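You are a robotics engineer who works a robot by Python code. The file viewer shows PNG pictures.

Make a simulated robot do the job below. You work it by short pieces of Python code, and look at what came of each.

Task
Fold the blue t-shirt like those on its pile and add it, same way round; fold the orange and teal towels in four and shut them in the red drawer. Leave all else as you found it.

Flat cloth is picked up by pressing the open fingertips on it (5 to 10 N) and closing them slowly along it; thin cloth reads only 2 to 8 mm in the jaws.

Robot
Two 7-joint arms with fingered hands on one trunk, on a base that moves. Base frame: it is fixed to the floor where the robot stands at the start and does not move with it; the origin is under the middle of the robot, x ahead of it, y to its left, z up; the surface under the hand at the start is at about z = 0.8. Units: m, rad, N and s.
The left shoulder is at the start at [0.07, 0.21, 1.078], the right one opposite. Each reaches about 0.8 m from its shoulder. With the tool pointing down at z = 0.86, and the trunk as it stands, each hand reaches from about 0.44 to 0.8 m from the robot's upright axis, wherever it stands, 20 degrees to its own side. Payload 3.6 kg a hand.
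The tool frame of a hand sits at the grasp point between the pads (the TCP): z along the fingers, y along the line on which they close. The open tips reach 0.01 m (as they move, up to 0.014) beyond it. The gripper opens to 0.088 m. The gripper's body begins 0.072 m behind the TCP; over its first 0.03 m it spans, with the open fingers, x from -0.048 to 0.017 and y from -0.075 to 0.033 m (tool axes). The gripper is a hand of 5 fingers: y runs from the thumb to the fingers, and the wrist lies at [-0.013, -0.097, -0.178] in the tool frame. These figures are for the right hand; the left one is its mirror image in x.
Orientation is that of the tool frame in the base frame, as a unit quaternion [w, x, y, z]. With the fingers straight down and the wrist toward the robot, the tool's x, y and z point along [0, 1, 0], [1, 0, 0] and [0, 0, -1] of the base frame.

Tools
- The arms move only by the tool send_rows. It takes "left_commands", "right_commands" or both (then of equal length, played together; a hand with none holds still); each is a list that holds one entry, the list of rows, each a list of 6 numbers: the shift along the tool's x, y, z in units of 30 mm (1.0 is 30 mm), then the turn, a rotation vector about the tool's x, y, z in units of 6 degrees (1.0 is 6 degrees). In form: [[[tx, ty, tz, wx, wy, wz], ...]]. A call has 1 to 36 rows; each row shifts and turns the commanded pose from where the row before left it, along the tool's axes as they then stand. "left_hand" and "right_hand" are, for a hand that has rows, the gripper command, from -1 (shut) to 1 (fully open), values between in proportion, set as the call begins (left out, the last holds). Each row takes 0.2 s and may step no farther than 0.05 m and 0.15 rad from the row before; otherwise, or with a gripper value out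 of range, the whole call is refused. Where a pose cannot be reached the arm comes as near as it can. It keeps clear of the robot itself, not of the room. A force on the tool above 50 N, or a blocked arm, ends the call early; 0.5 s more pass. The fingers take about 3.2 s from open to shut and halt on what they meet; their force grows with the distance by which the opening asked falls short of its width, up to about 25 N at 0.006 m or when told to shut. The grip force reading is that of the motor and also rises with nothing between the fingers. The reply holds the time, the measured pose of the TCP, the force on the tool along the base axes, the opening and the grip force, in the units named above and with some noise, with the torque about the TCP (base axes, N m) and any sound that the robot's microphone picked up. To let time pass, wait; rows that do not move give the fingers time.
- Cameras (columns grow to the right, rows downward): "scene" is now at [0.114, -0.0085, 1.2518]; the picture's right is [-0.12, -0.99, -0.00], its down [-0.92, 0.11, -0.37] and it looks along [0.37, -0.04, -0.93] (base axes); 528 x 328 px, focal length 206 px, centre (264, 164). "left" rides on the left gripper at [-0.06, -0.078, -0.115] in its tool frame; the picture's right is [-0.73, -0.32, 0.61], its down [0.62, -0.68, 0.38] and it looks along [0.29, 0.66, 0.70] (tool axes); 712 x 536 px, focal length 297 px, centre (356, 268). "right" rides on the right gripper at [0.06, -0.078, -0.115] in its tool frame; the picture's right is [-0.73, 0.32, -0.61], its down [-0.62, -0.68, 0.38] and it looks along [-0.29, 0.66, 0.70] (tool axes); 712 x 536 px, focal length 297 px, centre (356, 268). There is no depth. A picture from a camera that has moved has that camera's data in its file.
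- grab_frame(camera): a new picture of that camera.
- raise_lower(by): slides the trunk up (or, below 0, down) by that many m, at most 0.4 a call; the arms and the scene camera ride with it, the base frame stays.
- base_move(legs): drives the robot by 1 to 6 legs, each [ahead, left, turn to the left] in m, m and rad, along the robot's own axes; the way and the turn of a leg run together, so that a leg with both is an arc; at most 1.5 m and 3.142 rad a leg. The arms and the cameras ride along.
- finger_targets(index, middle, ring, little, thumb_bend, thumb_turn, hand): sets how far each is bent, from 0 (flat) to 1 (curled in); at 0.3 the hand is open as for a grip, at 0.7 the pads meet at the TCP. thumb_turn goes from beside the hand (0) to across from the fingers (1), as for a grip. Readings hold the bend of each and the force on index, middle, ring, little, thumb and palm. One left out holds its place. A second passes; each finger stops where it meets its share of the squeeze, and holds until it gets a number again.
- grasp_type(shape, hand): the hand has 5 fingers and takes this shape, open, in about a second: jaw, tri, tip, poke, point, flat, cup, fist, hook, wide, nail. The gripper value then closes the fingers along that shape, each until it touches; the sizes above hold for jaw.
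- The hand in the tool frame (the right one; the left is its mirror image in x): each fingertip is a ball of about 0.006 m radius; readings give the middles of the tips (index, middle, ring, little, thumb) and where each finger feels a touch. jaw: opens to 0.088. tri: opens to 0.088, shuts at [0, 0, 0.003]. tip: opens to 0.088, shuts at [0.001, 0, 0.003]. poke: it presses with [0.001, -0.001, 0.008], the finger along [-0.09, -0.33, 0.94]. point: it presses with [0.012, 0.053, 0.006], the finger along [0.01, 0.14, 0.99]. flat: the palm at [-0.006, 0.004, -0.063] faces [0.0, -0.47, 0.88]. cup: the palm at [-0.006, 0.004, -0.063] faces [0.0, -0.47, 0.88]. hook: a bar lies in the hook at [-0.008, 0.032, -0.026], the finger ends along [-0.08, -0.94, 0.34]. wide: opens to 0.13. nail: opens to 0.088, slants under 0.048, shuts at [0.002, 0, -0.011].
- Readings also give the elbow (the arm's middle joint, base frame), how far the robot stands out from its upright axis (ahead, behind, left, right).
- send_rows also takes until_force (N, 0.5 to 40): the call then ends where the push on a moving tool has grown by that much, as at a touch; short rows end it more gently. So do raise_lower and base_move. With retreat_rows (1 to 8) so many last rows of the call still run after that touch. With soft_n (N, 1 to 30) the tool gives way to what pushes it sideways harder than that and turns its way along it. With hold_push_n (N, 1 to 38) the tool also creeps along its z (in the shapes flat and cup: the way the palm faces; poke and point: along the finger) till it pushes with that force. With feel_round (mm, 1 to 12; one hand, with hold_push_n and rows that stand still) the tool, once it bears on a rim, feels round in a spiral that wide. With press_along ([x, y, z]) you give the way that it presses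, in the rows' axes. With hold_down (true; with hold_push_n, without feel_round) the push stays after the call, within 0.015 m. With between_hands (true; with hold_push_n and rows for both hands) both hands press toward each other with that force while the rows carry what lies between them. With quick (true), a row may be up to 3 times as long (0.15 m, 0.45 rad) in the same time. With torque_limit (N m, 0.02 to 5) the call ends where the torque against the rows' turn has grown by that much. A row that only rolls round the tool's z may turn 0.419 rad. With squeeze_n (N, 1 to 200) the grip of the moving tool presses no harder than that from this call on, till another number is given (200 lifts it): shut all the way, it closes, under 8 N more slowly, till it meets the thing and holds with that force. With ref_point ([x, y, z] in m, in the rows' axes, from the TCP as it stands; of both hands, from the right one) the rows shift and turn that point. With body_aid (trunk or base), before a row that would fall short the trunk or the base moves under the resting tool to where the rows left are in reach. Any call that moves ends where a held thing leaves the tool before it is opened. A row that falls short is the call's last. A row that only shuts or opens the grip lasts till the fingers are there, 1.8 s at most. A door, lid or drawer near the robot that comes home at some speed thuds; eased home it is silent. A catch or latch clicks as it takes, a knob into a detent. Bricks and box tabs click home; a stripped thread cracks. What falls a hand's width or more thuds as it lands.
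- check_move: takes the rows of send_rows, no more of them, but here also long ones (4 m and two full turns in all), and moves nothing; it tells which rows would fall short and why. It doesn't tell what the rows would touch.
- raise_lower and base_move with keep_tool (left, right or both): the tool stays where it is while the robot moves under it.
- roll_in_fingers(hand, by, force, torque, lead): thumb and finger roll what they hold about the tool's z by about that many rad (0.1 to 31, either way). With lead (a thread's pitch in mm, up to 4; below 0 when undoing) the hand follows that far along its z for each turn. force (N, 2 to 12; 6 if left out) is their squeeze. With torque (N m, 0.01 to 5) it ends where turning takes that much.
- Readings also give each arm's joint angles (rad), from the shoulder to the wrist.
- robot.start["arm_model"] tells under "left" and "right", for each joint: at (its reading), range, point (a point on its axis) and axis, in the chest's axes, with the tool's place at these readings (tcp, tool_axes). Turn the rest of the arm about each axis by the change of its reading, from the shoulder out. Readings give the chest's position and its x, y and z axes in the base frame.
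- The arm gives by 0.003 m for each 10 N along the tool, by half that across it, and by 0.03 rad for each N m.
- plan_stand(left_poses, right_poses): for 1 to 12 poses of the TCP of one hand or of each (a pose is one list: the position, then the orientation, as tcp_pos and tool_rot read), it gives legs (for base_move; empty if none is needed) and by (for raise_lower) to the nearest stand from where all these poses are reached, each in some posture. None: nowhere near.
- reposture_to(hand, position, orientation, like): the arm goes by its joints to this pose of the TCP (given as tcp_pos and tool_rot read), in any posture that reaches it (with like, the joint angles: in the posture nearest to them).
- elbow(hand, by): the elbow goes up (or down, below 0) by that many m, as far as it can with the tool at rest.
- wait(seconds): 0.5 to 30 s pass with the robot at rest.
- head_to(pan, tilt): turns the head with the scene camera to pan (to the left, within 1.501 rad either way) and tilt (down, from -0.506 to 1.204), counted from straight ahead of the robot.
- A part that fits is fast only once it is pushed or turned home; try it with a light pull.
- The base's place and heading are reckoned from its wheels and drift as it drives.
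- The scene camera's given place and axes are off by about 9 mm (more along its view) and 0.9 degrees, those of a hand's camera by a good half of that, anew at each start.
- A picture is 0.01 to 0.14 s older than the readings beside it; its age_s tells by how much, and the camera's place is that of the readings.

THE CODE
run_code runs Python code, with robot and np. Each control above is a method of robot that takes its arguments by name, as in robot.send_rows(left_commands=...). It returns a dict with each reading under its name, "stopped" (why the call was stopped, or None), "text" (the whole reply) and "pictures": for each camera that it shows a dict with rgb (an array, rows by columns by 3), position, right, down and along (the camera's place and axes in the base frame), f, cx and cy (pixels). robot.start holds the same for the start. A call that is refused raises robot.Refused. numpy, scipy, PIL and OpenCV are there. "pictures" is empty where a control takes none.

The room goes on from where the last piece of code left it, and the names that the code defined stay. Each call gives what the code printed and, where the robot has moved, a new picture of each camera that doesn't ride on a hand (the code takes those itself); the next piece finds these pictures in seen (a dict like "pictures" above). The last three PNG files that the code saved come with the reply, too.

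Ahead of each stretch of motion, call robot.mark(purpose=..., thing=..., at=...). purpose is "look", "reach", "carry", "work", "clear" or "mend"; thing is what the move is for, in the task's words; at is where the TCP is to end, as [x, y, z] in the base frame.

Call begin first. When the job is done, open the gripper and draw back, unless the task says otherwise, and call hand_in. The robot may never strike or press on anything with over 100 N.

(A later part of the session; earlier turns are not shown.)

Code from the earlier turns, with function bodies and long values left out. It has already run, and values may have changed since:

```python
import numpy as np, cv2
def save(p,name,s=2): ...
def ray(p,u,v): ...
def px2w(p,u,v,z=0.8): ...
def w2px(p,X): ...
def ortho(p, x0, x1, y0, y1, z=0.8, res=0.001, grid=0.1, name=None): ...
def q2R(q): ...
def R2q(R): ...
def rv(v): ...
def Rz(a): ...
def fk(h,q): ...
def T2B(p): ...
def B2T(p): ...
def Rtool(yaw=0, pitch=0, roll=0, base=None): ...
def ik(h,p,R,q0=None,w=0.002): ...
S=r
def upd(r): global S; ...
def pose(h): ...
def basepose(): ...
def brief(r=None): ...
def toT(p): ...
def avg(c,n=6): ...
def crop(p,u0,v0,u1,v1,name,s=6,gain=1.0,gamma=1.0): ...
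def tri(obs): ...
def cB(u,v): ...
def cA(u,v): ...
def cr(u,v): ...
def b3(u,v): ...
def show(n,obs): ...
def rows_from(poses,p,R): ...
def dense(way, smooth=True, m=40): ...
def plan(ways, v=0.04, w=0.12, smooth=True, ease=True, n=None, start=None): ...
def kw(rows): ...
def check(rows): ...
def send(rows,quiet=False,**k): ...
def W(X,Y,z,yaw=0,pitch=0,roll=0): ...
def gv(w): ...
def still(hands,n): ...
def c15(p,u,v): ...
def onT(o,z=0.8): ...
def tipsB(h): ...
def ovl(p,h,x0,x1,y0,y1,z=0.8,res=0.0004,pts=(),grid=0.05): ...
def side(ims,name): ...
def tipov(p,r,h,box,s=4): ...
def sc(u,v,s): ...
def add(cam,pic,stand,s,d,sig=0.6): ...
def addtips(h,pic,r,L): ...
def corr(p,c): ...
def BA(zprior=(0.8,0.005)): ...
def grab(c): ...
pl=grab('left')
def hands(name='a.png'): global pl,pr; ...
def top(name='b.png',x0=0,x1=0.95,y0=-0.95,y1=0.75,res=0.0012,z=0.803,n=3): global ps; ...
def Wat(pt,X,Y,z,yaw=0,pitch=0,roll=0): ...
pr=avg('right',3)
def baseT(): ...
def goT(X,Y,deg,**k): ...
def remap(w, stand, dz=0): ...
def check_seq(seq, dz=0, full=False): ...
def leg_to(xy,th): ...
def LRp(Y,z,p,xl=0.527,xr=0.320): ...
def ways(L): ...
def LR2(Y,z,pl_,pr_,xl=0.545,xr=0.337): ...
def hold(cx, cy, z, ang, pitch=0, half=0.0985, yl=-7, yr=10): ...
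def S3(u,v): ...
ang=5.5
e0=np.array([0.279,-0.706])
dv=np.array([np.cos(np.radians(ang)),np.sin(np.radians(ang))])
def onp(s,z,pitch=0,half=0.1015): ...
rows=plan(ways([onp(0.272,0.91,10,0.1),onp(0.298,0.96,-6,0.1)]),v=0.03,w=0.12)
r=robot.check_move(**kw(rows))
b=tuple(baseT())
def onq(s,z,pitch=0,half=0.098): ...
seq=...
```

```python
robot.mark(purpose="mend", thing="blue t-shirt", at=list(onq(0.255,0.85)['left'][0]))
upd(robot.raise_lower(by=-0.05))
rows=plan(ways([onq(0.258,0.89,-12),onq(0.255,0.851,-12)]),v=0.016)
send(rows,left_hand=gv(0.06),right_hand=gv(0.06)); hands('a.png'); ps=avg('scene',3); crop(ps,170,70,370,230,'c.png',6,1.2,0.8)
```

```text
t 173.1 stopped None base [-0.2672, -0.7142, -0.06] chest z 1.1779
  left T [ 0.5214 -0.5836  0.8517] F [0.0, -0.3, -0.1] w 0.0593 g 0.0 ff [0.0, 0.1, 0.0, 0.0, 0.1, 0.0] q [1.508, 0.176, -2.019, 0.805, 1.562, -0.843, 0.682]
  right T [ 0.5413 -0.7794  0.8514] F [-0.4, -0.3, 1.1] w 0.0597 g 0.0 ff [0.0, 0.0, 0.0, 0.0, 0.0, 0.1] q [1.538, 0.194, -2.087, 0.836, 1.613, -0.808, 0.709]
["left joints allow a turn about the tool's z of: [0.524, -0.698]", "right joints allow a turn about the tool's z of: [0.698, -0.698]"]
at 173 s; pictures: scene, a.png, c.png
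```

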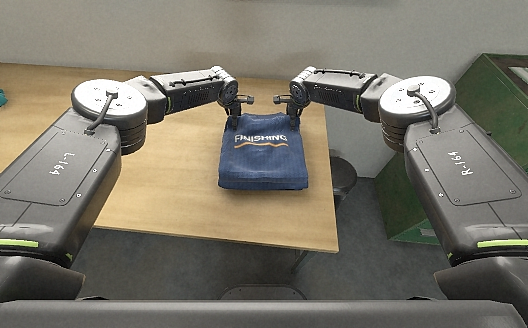

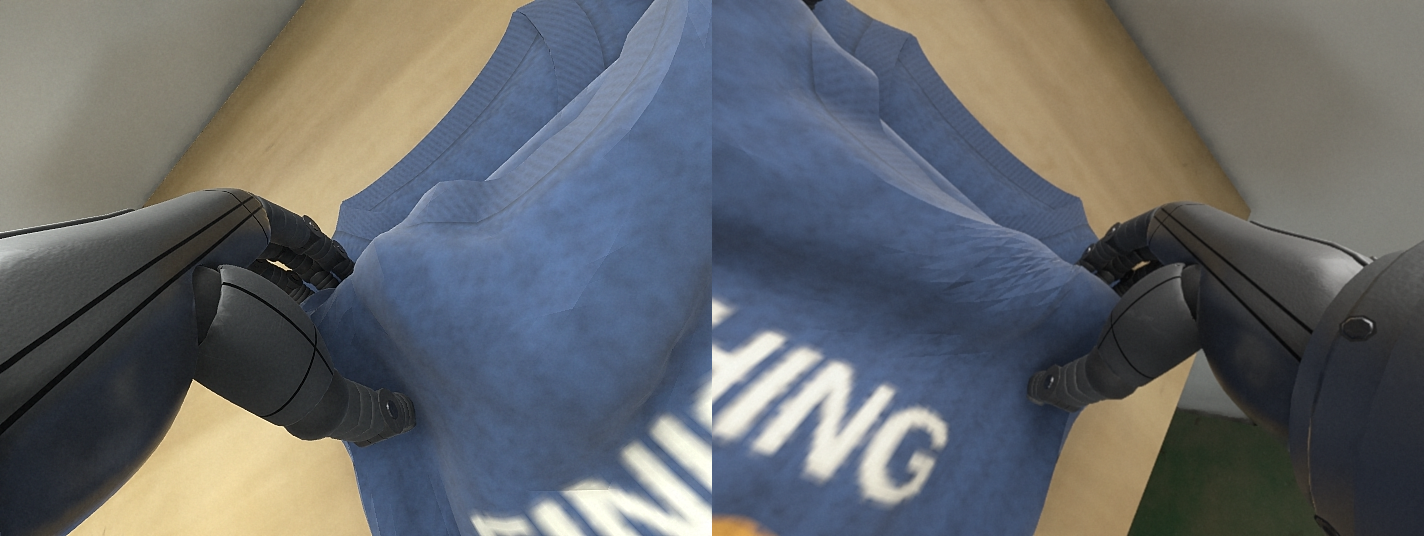

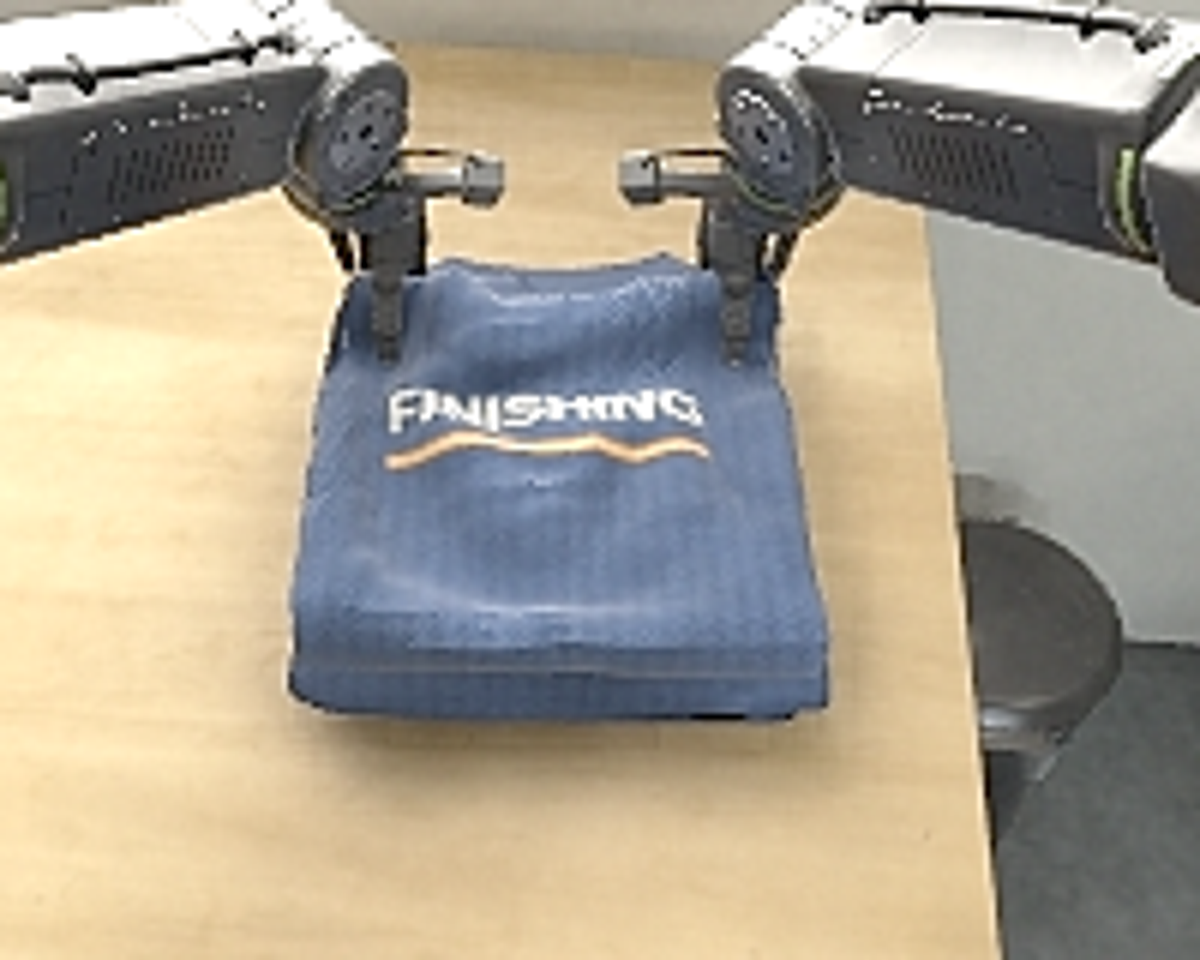

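```python
send(plan(ways([onq(0.236,0.846,-12)]),n=12,ease=False),left_hand=-1,right_hand=-1); hands('a.png')
send(plan(ways([onq(0.232,0.885,8),onq(0.222,0.908,36)]),v=0.015,w=0.1)); hands('b.png'); ps=avg('scene',3); crop(ps,170,70,370,230,'c.png',6,1.2,0.8)
```

```text
t 176.1 stopped None base [-0.2672, -0.7142, -0.06] chest z 1.1784
  left T [ 0.5046 -0.5861  0.8459] F [1.2, -0.1, 2.3] w 0.0012 g 25.2 ff [0.1, 0.1, 0.1, 0.1, 0.0, 0.0] q [1.532, 0.236, -2.053, 0.962, 1.489, -0.81, 0.815]
  right T [ 0.5225 -0.7809  0.8462] F [0.2, 0.4, 2.5] w 0.0051 g 25.4 ff [0.0, 0.0, 0.0, 0.1, 0.1, 0.0] q [1.541, 0.262, -2.059, 0.991, 1.482, -0.815, 0.838]
["left joints allow a turn about the tool's z of: [0.873, -0.873]", "right joints allow a turn about the tool's z of: [0.873, -0.873]"]
t 179.6 stopped None base [-0.2672, -0.7142, -0.06] chest z 1.1775
  left T [ 0.4899 -0.5868  0.9074] F [1.2, -0.5, -1.8] w 0.0 g 24.8 ff [0.0, 0.0, 0.0, 0.0, 0.1, 0.0] q [1.52, 0.517, -2.094, 1.682, -0.063, -1.061, 2.032]
  right T [ 0.5088 -0.7822  0.9071] F [-0.4, -0.3, 0.1] w 0.0 g 25.2 ff [0.1, 0.0, 0.1, 0.0, 0.1, 0.0] q [1.527, 0.529, -2.107, 1.698, -0.056, -1.087, 2.037]
["left joints allow a turn about the tool's z of: [5.934, -0.524]", "right joints allow a turn about the tool's z of: [0.524, -5.934]"]
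at 180 s; pictures: scene, a.png, b.png, c.png
```

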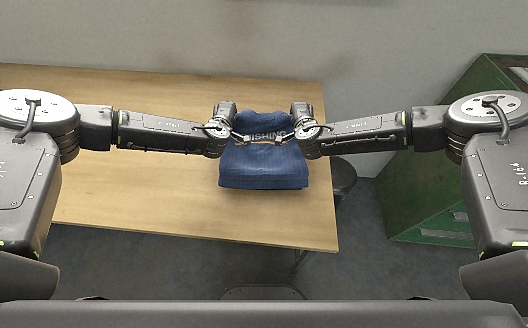

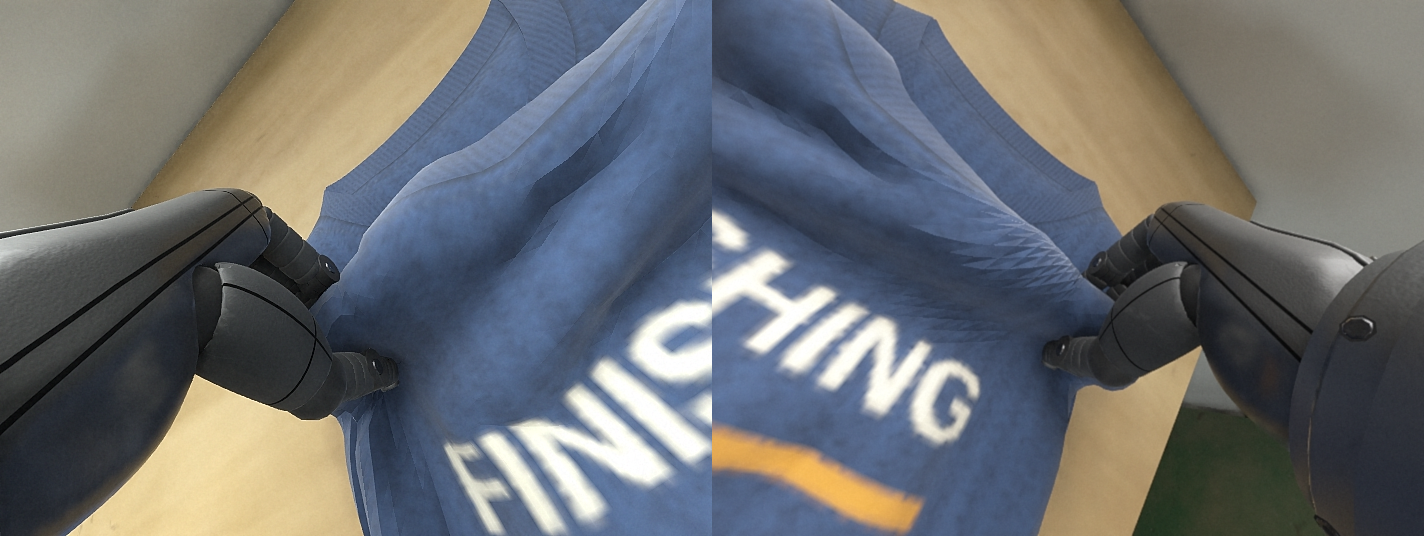

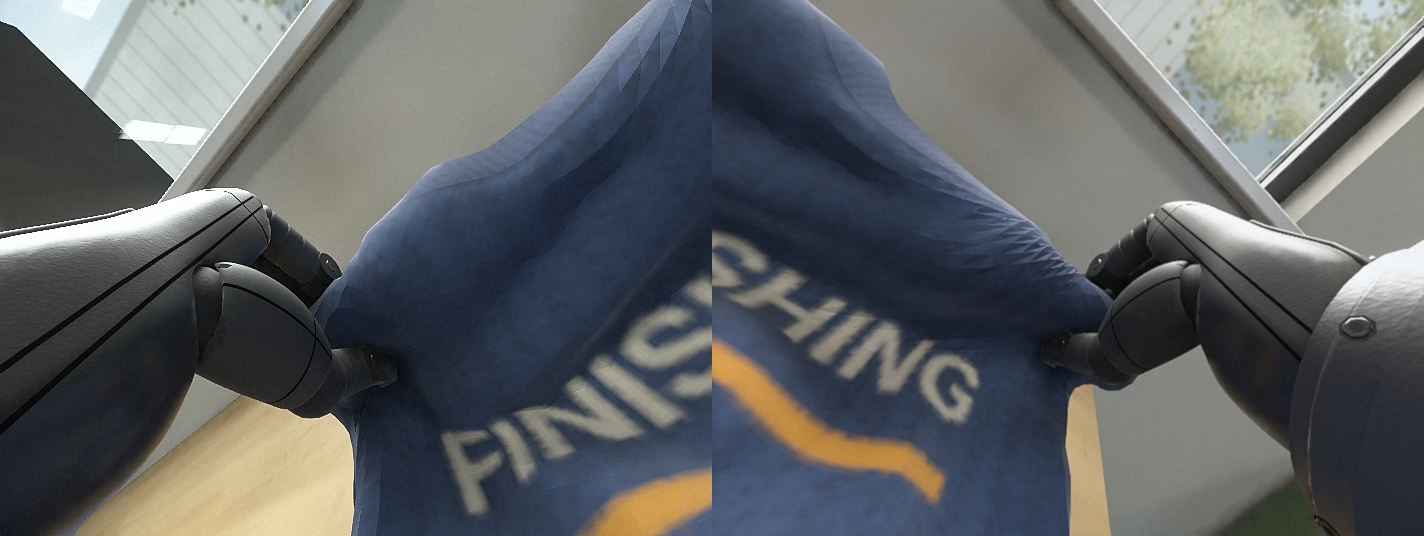

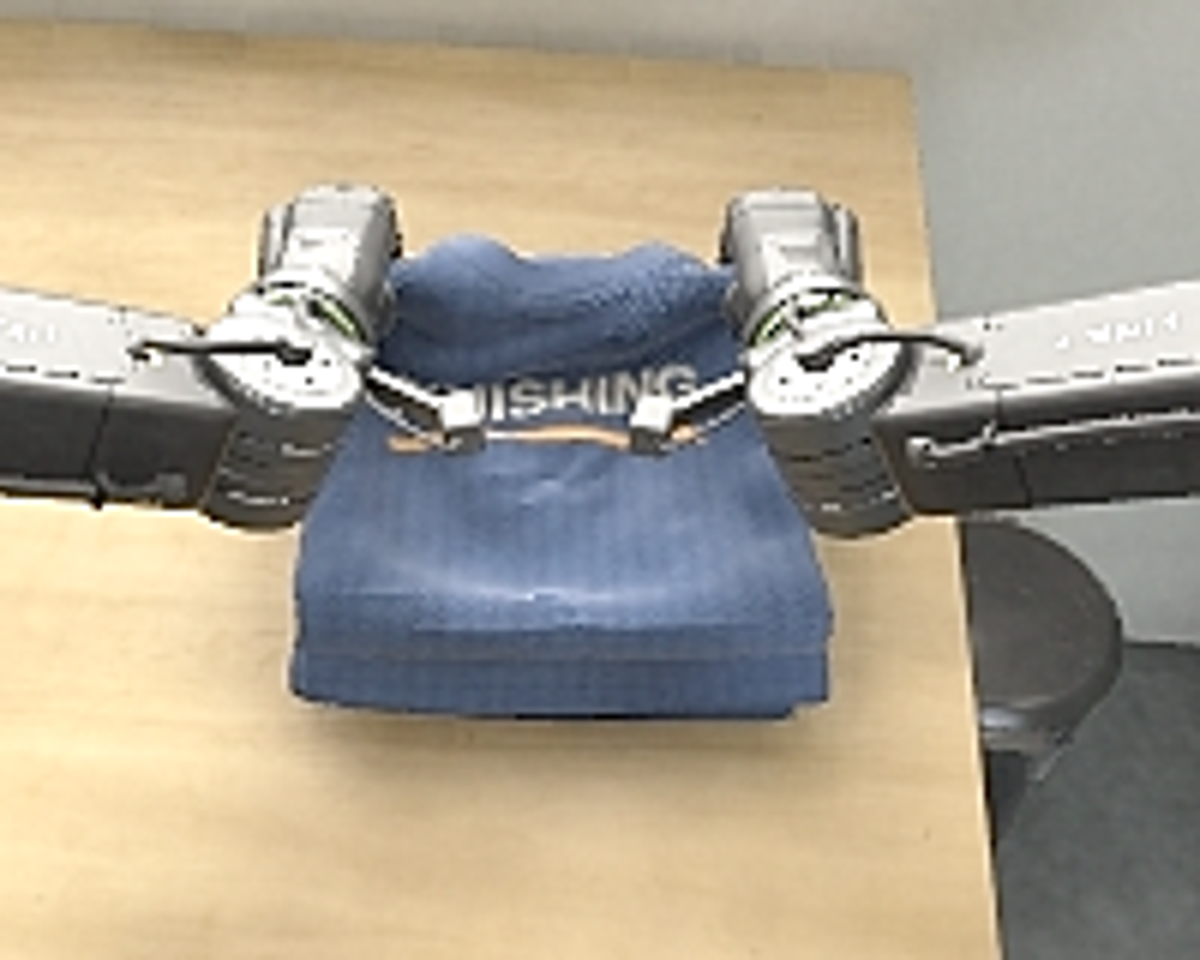

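```python
send(plan(ways([onq(0.205,0.88,37),onq(0.198,0.858,35),onq(0.222,0.852,28)]),v=0.012,w=0.1),quiet=True)
send(plan(ways([onq(0.258,0.864,14)]),n=14,ease=False),left_hand=gv(0.08),right_hand=gv(0.08)); hands('a.png'); ps=avg('scene',3); crop(ps,170,70,370,230,'c.png',6,1.2,0.8)
```

```text
t 187.9 stopped None base [-0.2672, -0.7142, -0.06] chest z 1.1772
  left T [ 0.5269 -0.5827  0.8633] F [-0.5, -0.1, -0.8] w 0.0776 g 0.1 ff [0.1, 0.1, 0.0, 0.0, 0.0, 0.1] q [1.583, 0.347, -2.162, 1.304, 0.597, -0.684, 1.662]
  right T [ 0.546  -0.7797  0.8632] F [-0.9, -0.1, 0.6] w 0.0807 g 0.1 ff [0.0, 0.0, 0.0, 0.0, 0.0, 0.0] q [1.571, 0.382, -2.135, 1.326, 0.574, -0.707, 1.662]
["left joints allow a turn about the tool's z of: [0.698, -1.396]", "right joints allow a turn about the tool's z of: [1.396, -0.698]"]
at 189 s; pictures: scene, a.png, c.png
```

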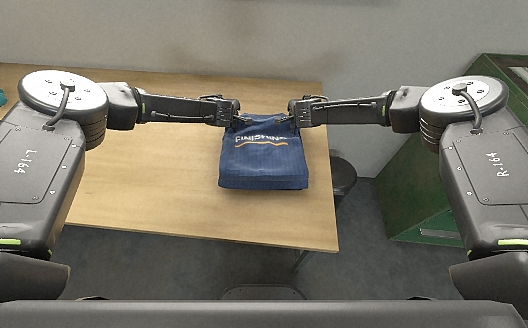

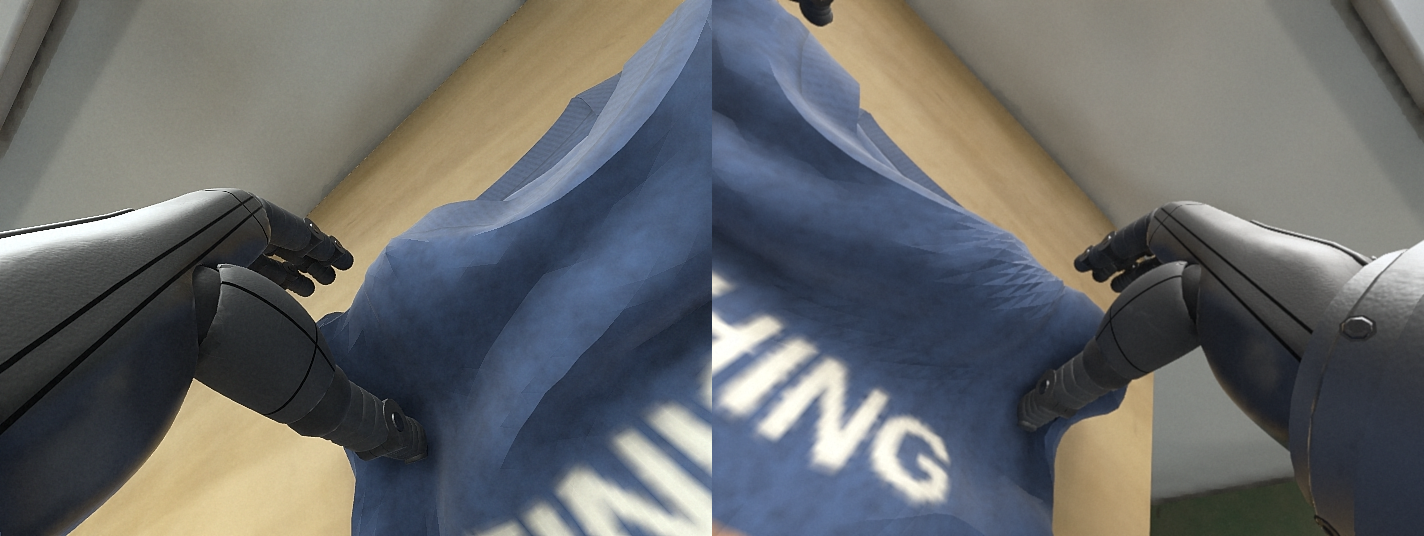

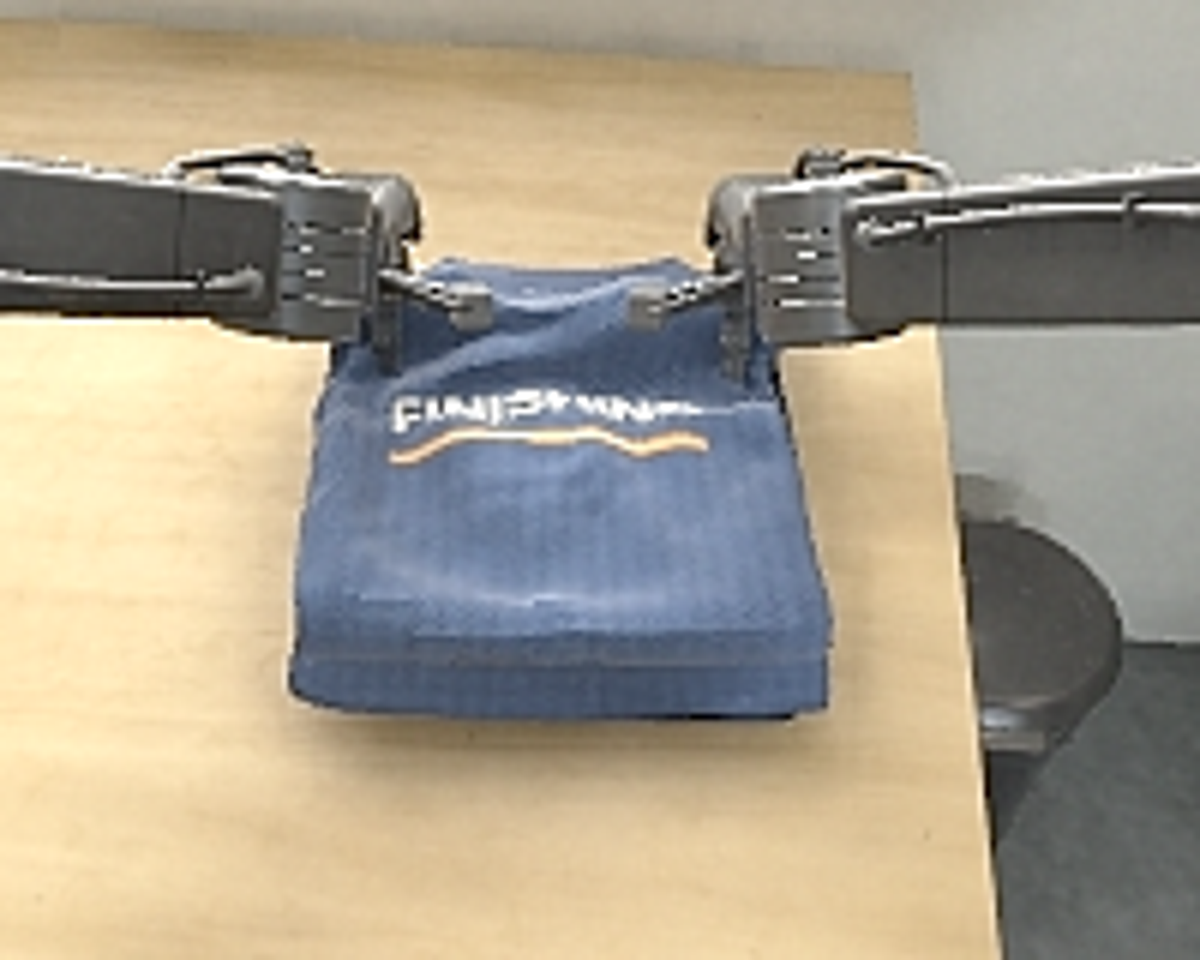

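```python
robot.mark(purpose="look", thing="blue t-shirt", at=list(T2B([0.6,-0.49,0.88])))
rows=plan({'left':[onq(0.26,0.91,8)['left'],W(0.57,-0.52,0.93,-45,0),W(0.60,-0.50,0.875,-100,5)],'right':[onq(0.26,0.91,8)['right'],onq(0.29,0.945,-3)['right'],onq(0.31,0.955,-8)['right']]},v=0.03,w=0.13)
r=robot.check_move(**kw(rows)); print(len(rows['left']),r['text'].split('\n')[0])
if 'every row is in reach' in r['text']:
    send(rows,left_hand=gv(0.046),right_hand=gv(0.046)); pl=avg('left',3); pr=avg('right',3); crop(pl,200,0,712,400,'a.png',3,1.2,0.75); crop(pr,0,50,450,500,'b.png',3,1.2,0.75)
```

```text
17 left hand would fall short: row 9, 10, 11, 12, 13, 14, 15, 16, 17 (row 9: the arm is stretched; short by 0.009 m and 0.122 rad; no clear posture reaches the last pose from here; it does with the base 0.2 m ahead and 0.0 to the left; with body_aid the robot looks for a place from which the rows are in reach)
at 189 s; pictures: scene
```

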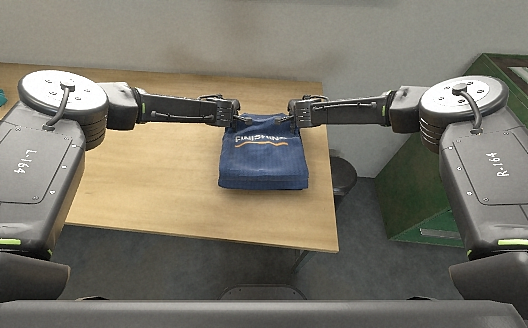

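```python
robot.mark(purpose="mend", thing="blue t-shirt", at=list(T2B([0.67,-0.58,0.94])))
send(plan(ways([onq(0.26,0.905,8),onq(0.275,0.94,-12)]),v=0.03),left_hand=gv(0.046),right_hand=gv(0.046),quiet=True)
goT(-0.01,-0.52,-13); print(baseT()); brief()
pl=avg('left',2); pr=avg('right',2); hands('a.png'); ps=avg('scene',3); crop(ps,190,90,390,250,'c.png',6,1.2,0.8)
side([ovl(pl,'left',0.40,0.72,-0.87,-0.5,z=0.84,res=0.0005),ovl(pr,'right',0.40,0.72,-0.87,-0.5,z=0.84,res=0.0005)],'b.png')
```

```text
[-3.0000e-03 -5.2300e-01 -1.2605e+01]
t 194.4 stopped None base [-0.0897, -0.5149, -0.386] chest z 1.177
  left T [ 0.6992 -0.5821  0.94  ] F [1.0, -0.3, 0.3] w 0.0452 g 0.1 ff [0.1, 0.0, 0.0, 0.1, 0.1, 0.1] q [1.62, 0.147, -1.925, 0.705, 1.648, -1.004, 0.548]
  right T [ 0.6557 -0.7736  0.9398] F [-0.5, 0.0, 0.3] w 0.0449 g 0.0 ff [0.0, 0.0, 0.0, 0.0, 0.0, 0.0] q [1.642, 0.175, -1.972, 0.749, 1.665, -0.986, 0.583]
at 194 s; pictures: scene, a.png, c.png, b.png
```

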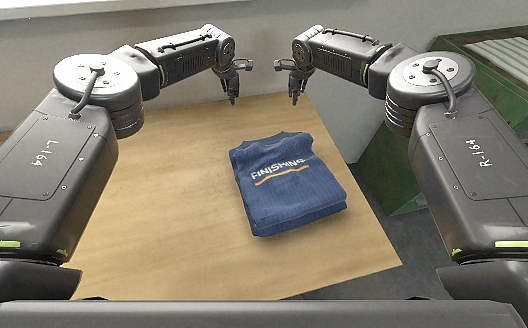

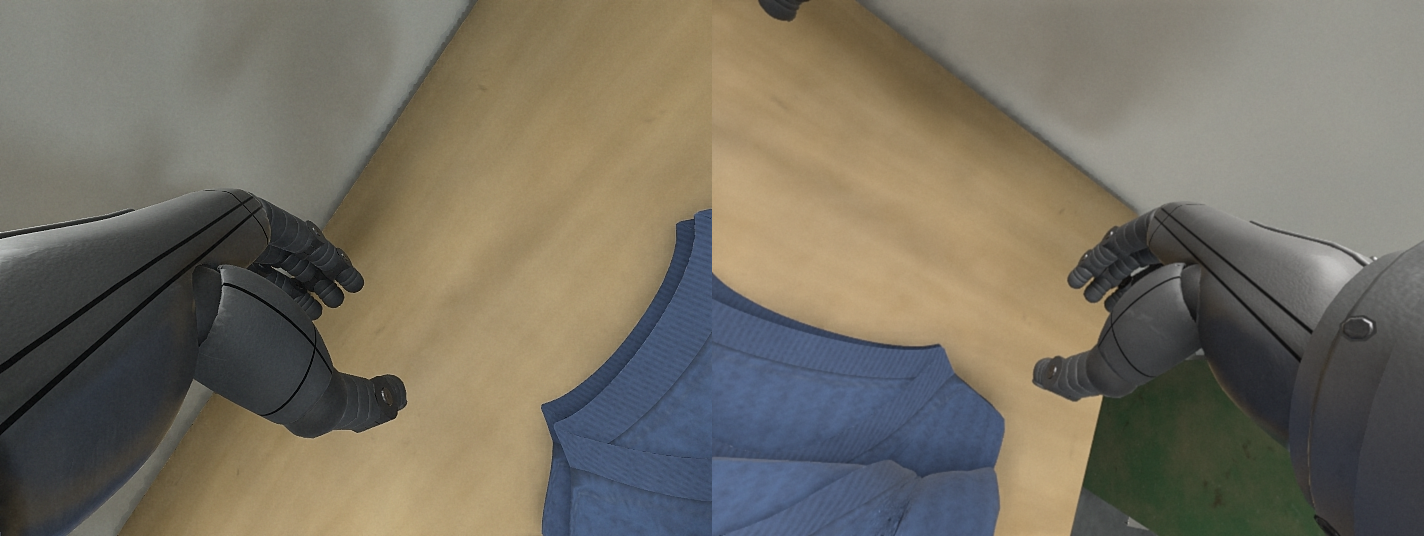

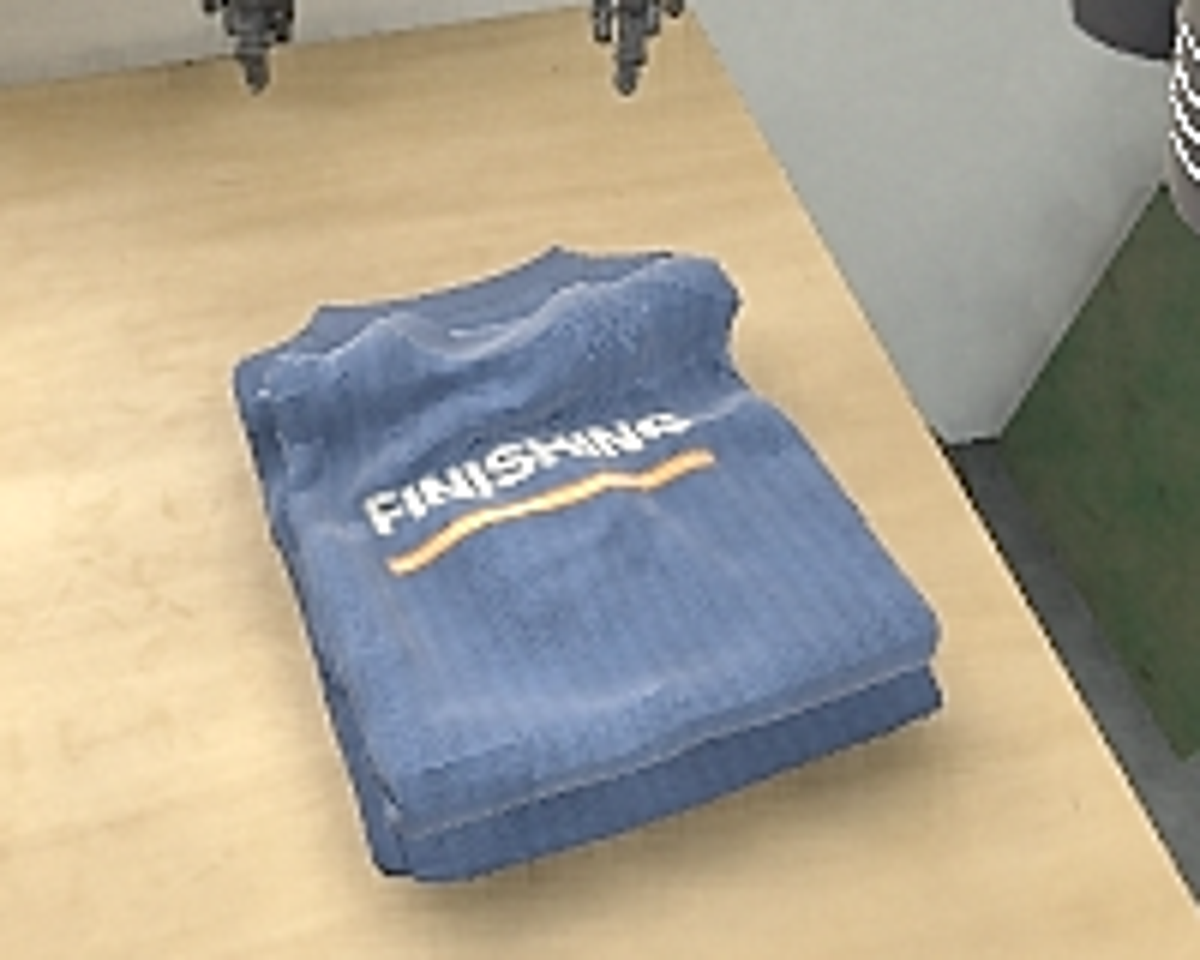

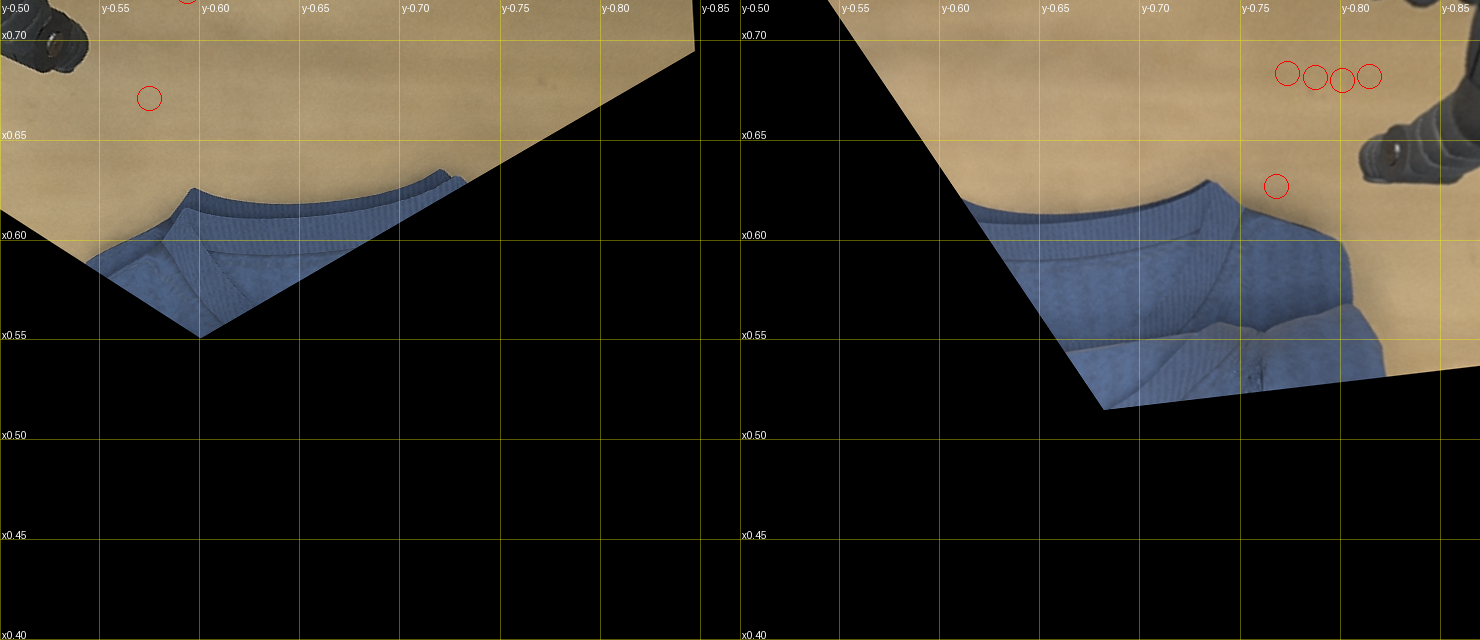

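```python
robot.mark(purpose="look", thing="blue t-shirt", at=list(T2B([0.63,-0.53,0.875])))
for tgt in [W(0.63,-0.53,0.872,-100,15),W(0.62,-0.53,0.872,-90,15),W(0.60,-0.53,0.872,-80,15)]:
    rows=plan({'left':[tgt]},v=0.03,w=0.13)
    r=robot.check_move(**kw(rows)); print(len(rows['left']),r['text'].split('\n')[0])
    if 'every row is in reach' in r['text']:
        send(rows); pl=avg('left',3); crop(pl,300,0,712,400,'a.png',3,1.2,0.7); break
```

```text
13 every row is in reach
t 197.6 stopped None base [-0.0896, -0.5149, -0.386] chest z 1.1768
  left T [ 0.6295 -0.5297  0.8716] F [0.6, -0.1, 0.3] w 0.0452 g 0.0 ff [0.1, 0.0, 0.0, 0.1, 0.0, 0.0] q [1.197, 0.452, -1.293, 0.745, 2.194, -1.21, -1.52]
  right T [ 0.656  -0.7729  0.9396] F [-0.1, -0.2, -0.1] w 0.0449 g 0.1 ff [0.0, 0.1, 0.1, 0.0, 0.0, 0.0] q [1.641, 0.175, -1.972, 0.747, 1.665, -0.986, 0.581]
["left joints allow a turn about the tool's z of: [0.175, -0.873]"]
at 198 s; pictures: scene, a.png
```

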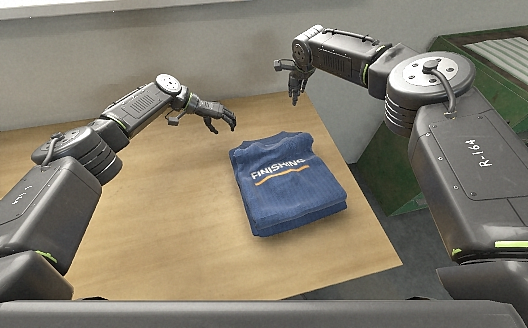

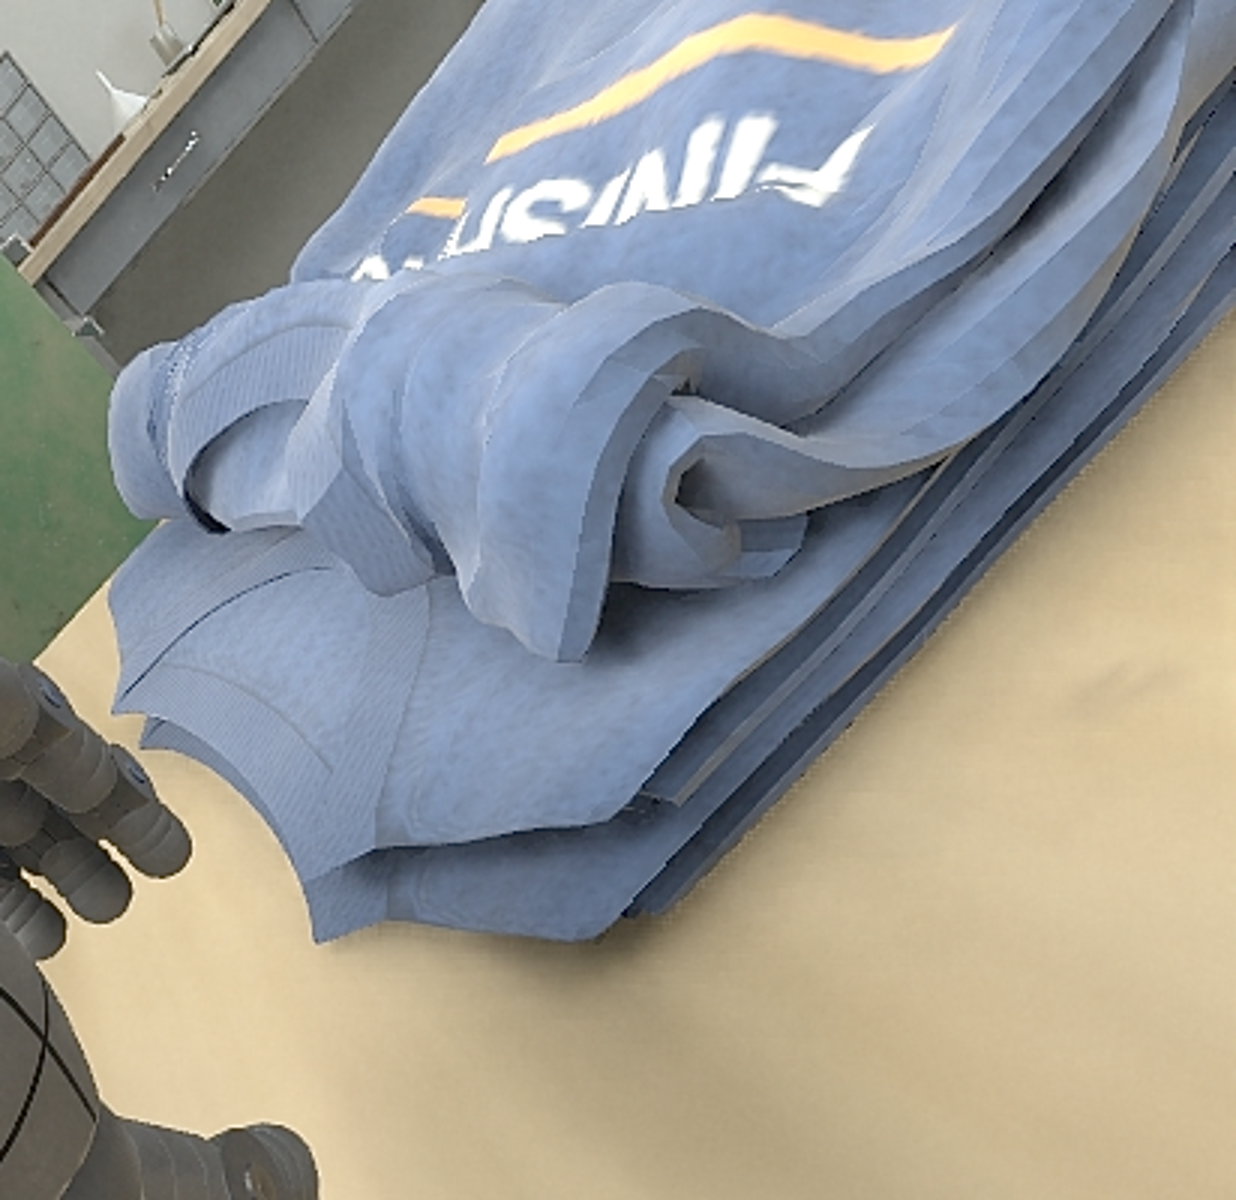

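```python
s3=(-0.165,-0.749,5.5)
def onf(s,z,pitch=0,half=0.098,lat=0.0):
    c=e0+s*dv+lat*np.array([-dv[1],dv[0]]); return hold(c[0],c[1],z,ang,pitch,half,0,0)
seq=[onf(-0.03,0.93,45),onf(0.02,0.855,48),onf(0.05,0.95,40),onf(0.15,1.08,25),onf(0.28,1.19,15),onf(0.33,1.20,15),onf(0.25,1.10,25),onf(0.02,0.87,55)]
for dz in [0,0.05,0.1]: check_seq([(s3,q) for q in seq],dz)
```

```text
["left hand would fall short: row 4, 5, 6, 7 (row 4: the arm would meet the robot's body; short by 0.059 m and 0.105 rad; another posture of the arm reaches the last pose; with body_aid the robot looks for a place from which the rows are in reach)", 'right hand would fall short: row 1, 2, 3, 8 (row 1: joint 3, 6 at its end (1 is at the shoulder); short by 0.077 m and 0.279 rad; another posture of the arm reaches the last pose; with body_aid the robot looks for a place from which the rows are in reach)']
["left hand would fall short: row 4, 5, 6, 7 (row 4: the arm would meet the robot's body; short by 0.013 m and 0.017 rad; another posture of the arm reaches the last pose; with body_aid the robot looks for a place from which the rows are in reach)"]
["left hand would fall short: row 4, 5, 6, 7 (row 4: the arm would meet the robot's body; short by 0.017 m and 0.035 rad; another posture of the arm reaches the last pose; with body_aid the robot looks for a place from which the rows are in reach)"]
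at 198 s; pictures: scene
```

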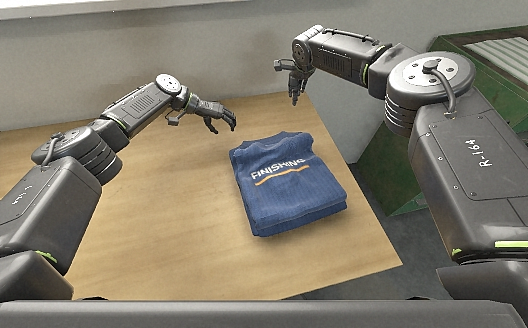

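```python
for s3 in [(-0.165,-0.749,5.5),(-0.2,-0.752,5.5)]:
    seq=[onf(0.2,0.95,-5),onf(0.08,0.95,10),onf(-0.03,0.93,45),onf(0.02,0.855,48),onf(0.05,0.95,40),onf(0.15,1.08,25),onf(0.28,1.19,15),onf(0.33,1.20,15),onf(0.25,1.10,25),onf(0.02,0.87,55)]
    for dz in [0.05,0.1,0.15]: print(s3,dz); check_seq([(s3,q) for q in seq],dz)
```

```text
(-0.165, -0.749, 5.5) 0.05
['left hand would fall short: row 3, 4, 5, 6 (row 3: joint 3, 6 at its end (1 is at the shoulder); short by 0.065 m and 0.349 rad; another posture of the arm reaches the last pose; with body_aid the robot looks for a place from which the rows are in reach)', 'right hand would fall short: row 3, 4, 5, 6 (row 3: joint 3, 6 at its end (1 is at the shoulder); short by 0.066 m and 0.367 rad; another posture of the arm reaches the last pose; with body_aid the robot looks for a place from which the rows are in reach)']
(-0.165, -0.749, 5.5) 0.1
['every row is in reach']
(-0.165, -0.749, 5.5) 0.15
['every row is in reach']
(-0.2, -0.752, 5.5) 0.05
['left hand would fall short: row 8 (row 8: the arm is stretched; short by 0.025 m and 0.0 rad; another posture of the arm reaches the last pose; with body_aid the robot looks for a place from which the rows are in reach)', 'right hand would fall short: row 8 (row 8: the arm is stretched; short by 0.02 m and 0.0 rad; another posture of the arm reaches the last pose; with body_aid the robot looks for a place from which the rows are in reach)']
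(-0.2, -0.752, 5.5) 0.1
['left hand would fall short: row 8 (row 8: the arm is stretched; short by 0.016 m and 0.0 rad; another posture of the arm reaches the last pose; with body_aid the robot looks for a place from which the rows are in reach)', 'right hand would fall short: row 8 (row 8: the arm is stretched; short by 0.012 m and 0.0 rad; another posture of the arm reaches the last pose; with body_aid the robot looks for a place from which the rows are in reach)']
(-0.2, -0.752, 5.5) 0.15
['left hand would fall short: row 8 (row 8: the arm is stretched; short by 0.013 m and 0.0 rad; another posture of the arm reaches the last pose; with body_aid the robot looks for a place from which the rows are in reach)', 'right hand would fall short: row 8 (row 8: the arm is stretched; short by 0.009 m and 0.0 rad; another posture of the arm reaches the last pose; with body_aid the robot looks for a place from which the rows are in reach)']
at 198 s; pictures: scene
```

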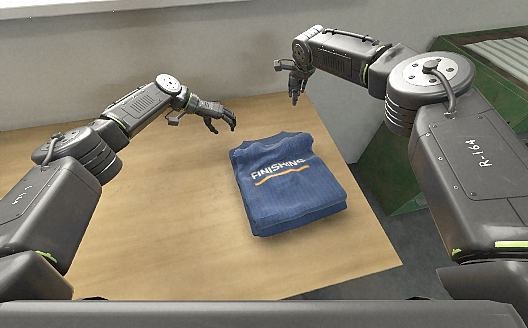

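```python
robot.mark(purpose="mend", thing="blue t-shirt", at=list(onf(0.02,0.855,48)['left'][0]))
upd(robot.raise_lower(by=0.12)); goT(-0.17,-0.749,5.5); print(baseT(),S['stopped'])
rows=plan(ways([onf(0.17,0.99,-3),onf(0.05,0.955,14),onf(-0.025,0.885,40)]),v=0.035,w=0.13)
r=robot.check_move(**kw(rows)); print(len(rows['left']),r['text'].split('\n')[0])
if 'every row is in reach' in r['text']:
    send(rows,left_hand=gv(0.06),right_hand=gv(0.06)); hands('a.png'); ps=avg('scene',3); crop(ps,180,110,350,250,'c.png',7,1.2,0.8)
```

```text
[-0.172 -0.745  5.157] None
21 every row is in reach
t 209.1 stopped None base [-0.293, -0.7067, -0.076] chest z 1.2978
  left T [ 0.2446 -0.6126  0.8847] F [0.1, 0.4, -1.3] w 0.0585 g 0.1 ff [0.0, 0.0, 0.1, 0.1, 0.0, 0.1] q [0.489, 0.665, -1.604, 1.918, -0.895, -1.395, 1.84]
  right T [ 0.2617 -0.8068  0.8852] F [-0.3, -0.9, 1.1] w 0.0589 g 0.0 ff [0.1, 0.1, 0.1, 0.1, 0.0, 0.0] q [0.201, 0.642, -1.257, 1.923, -1.019, -1.183, 1.7]
["left joints allow a turn about the tool's z of: [2.269, -1.396]", "right joints allow a turn about the tool's z of: [1.396, -4.363]"]
at 209 s; pictures: scene, a.png, c.png
```

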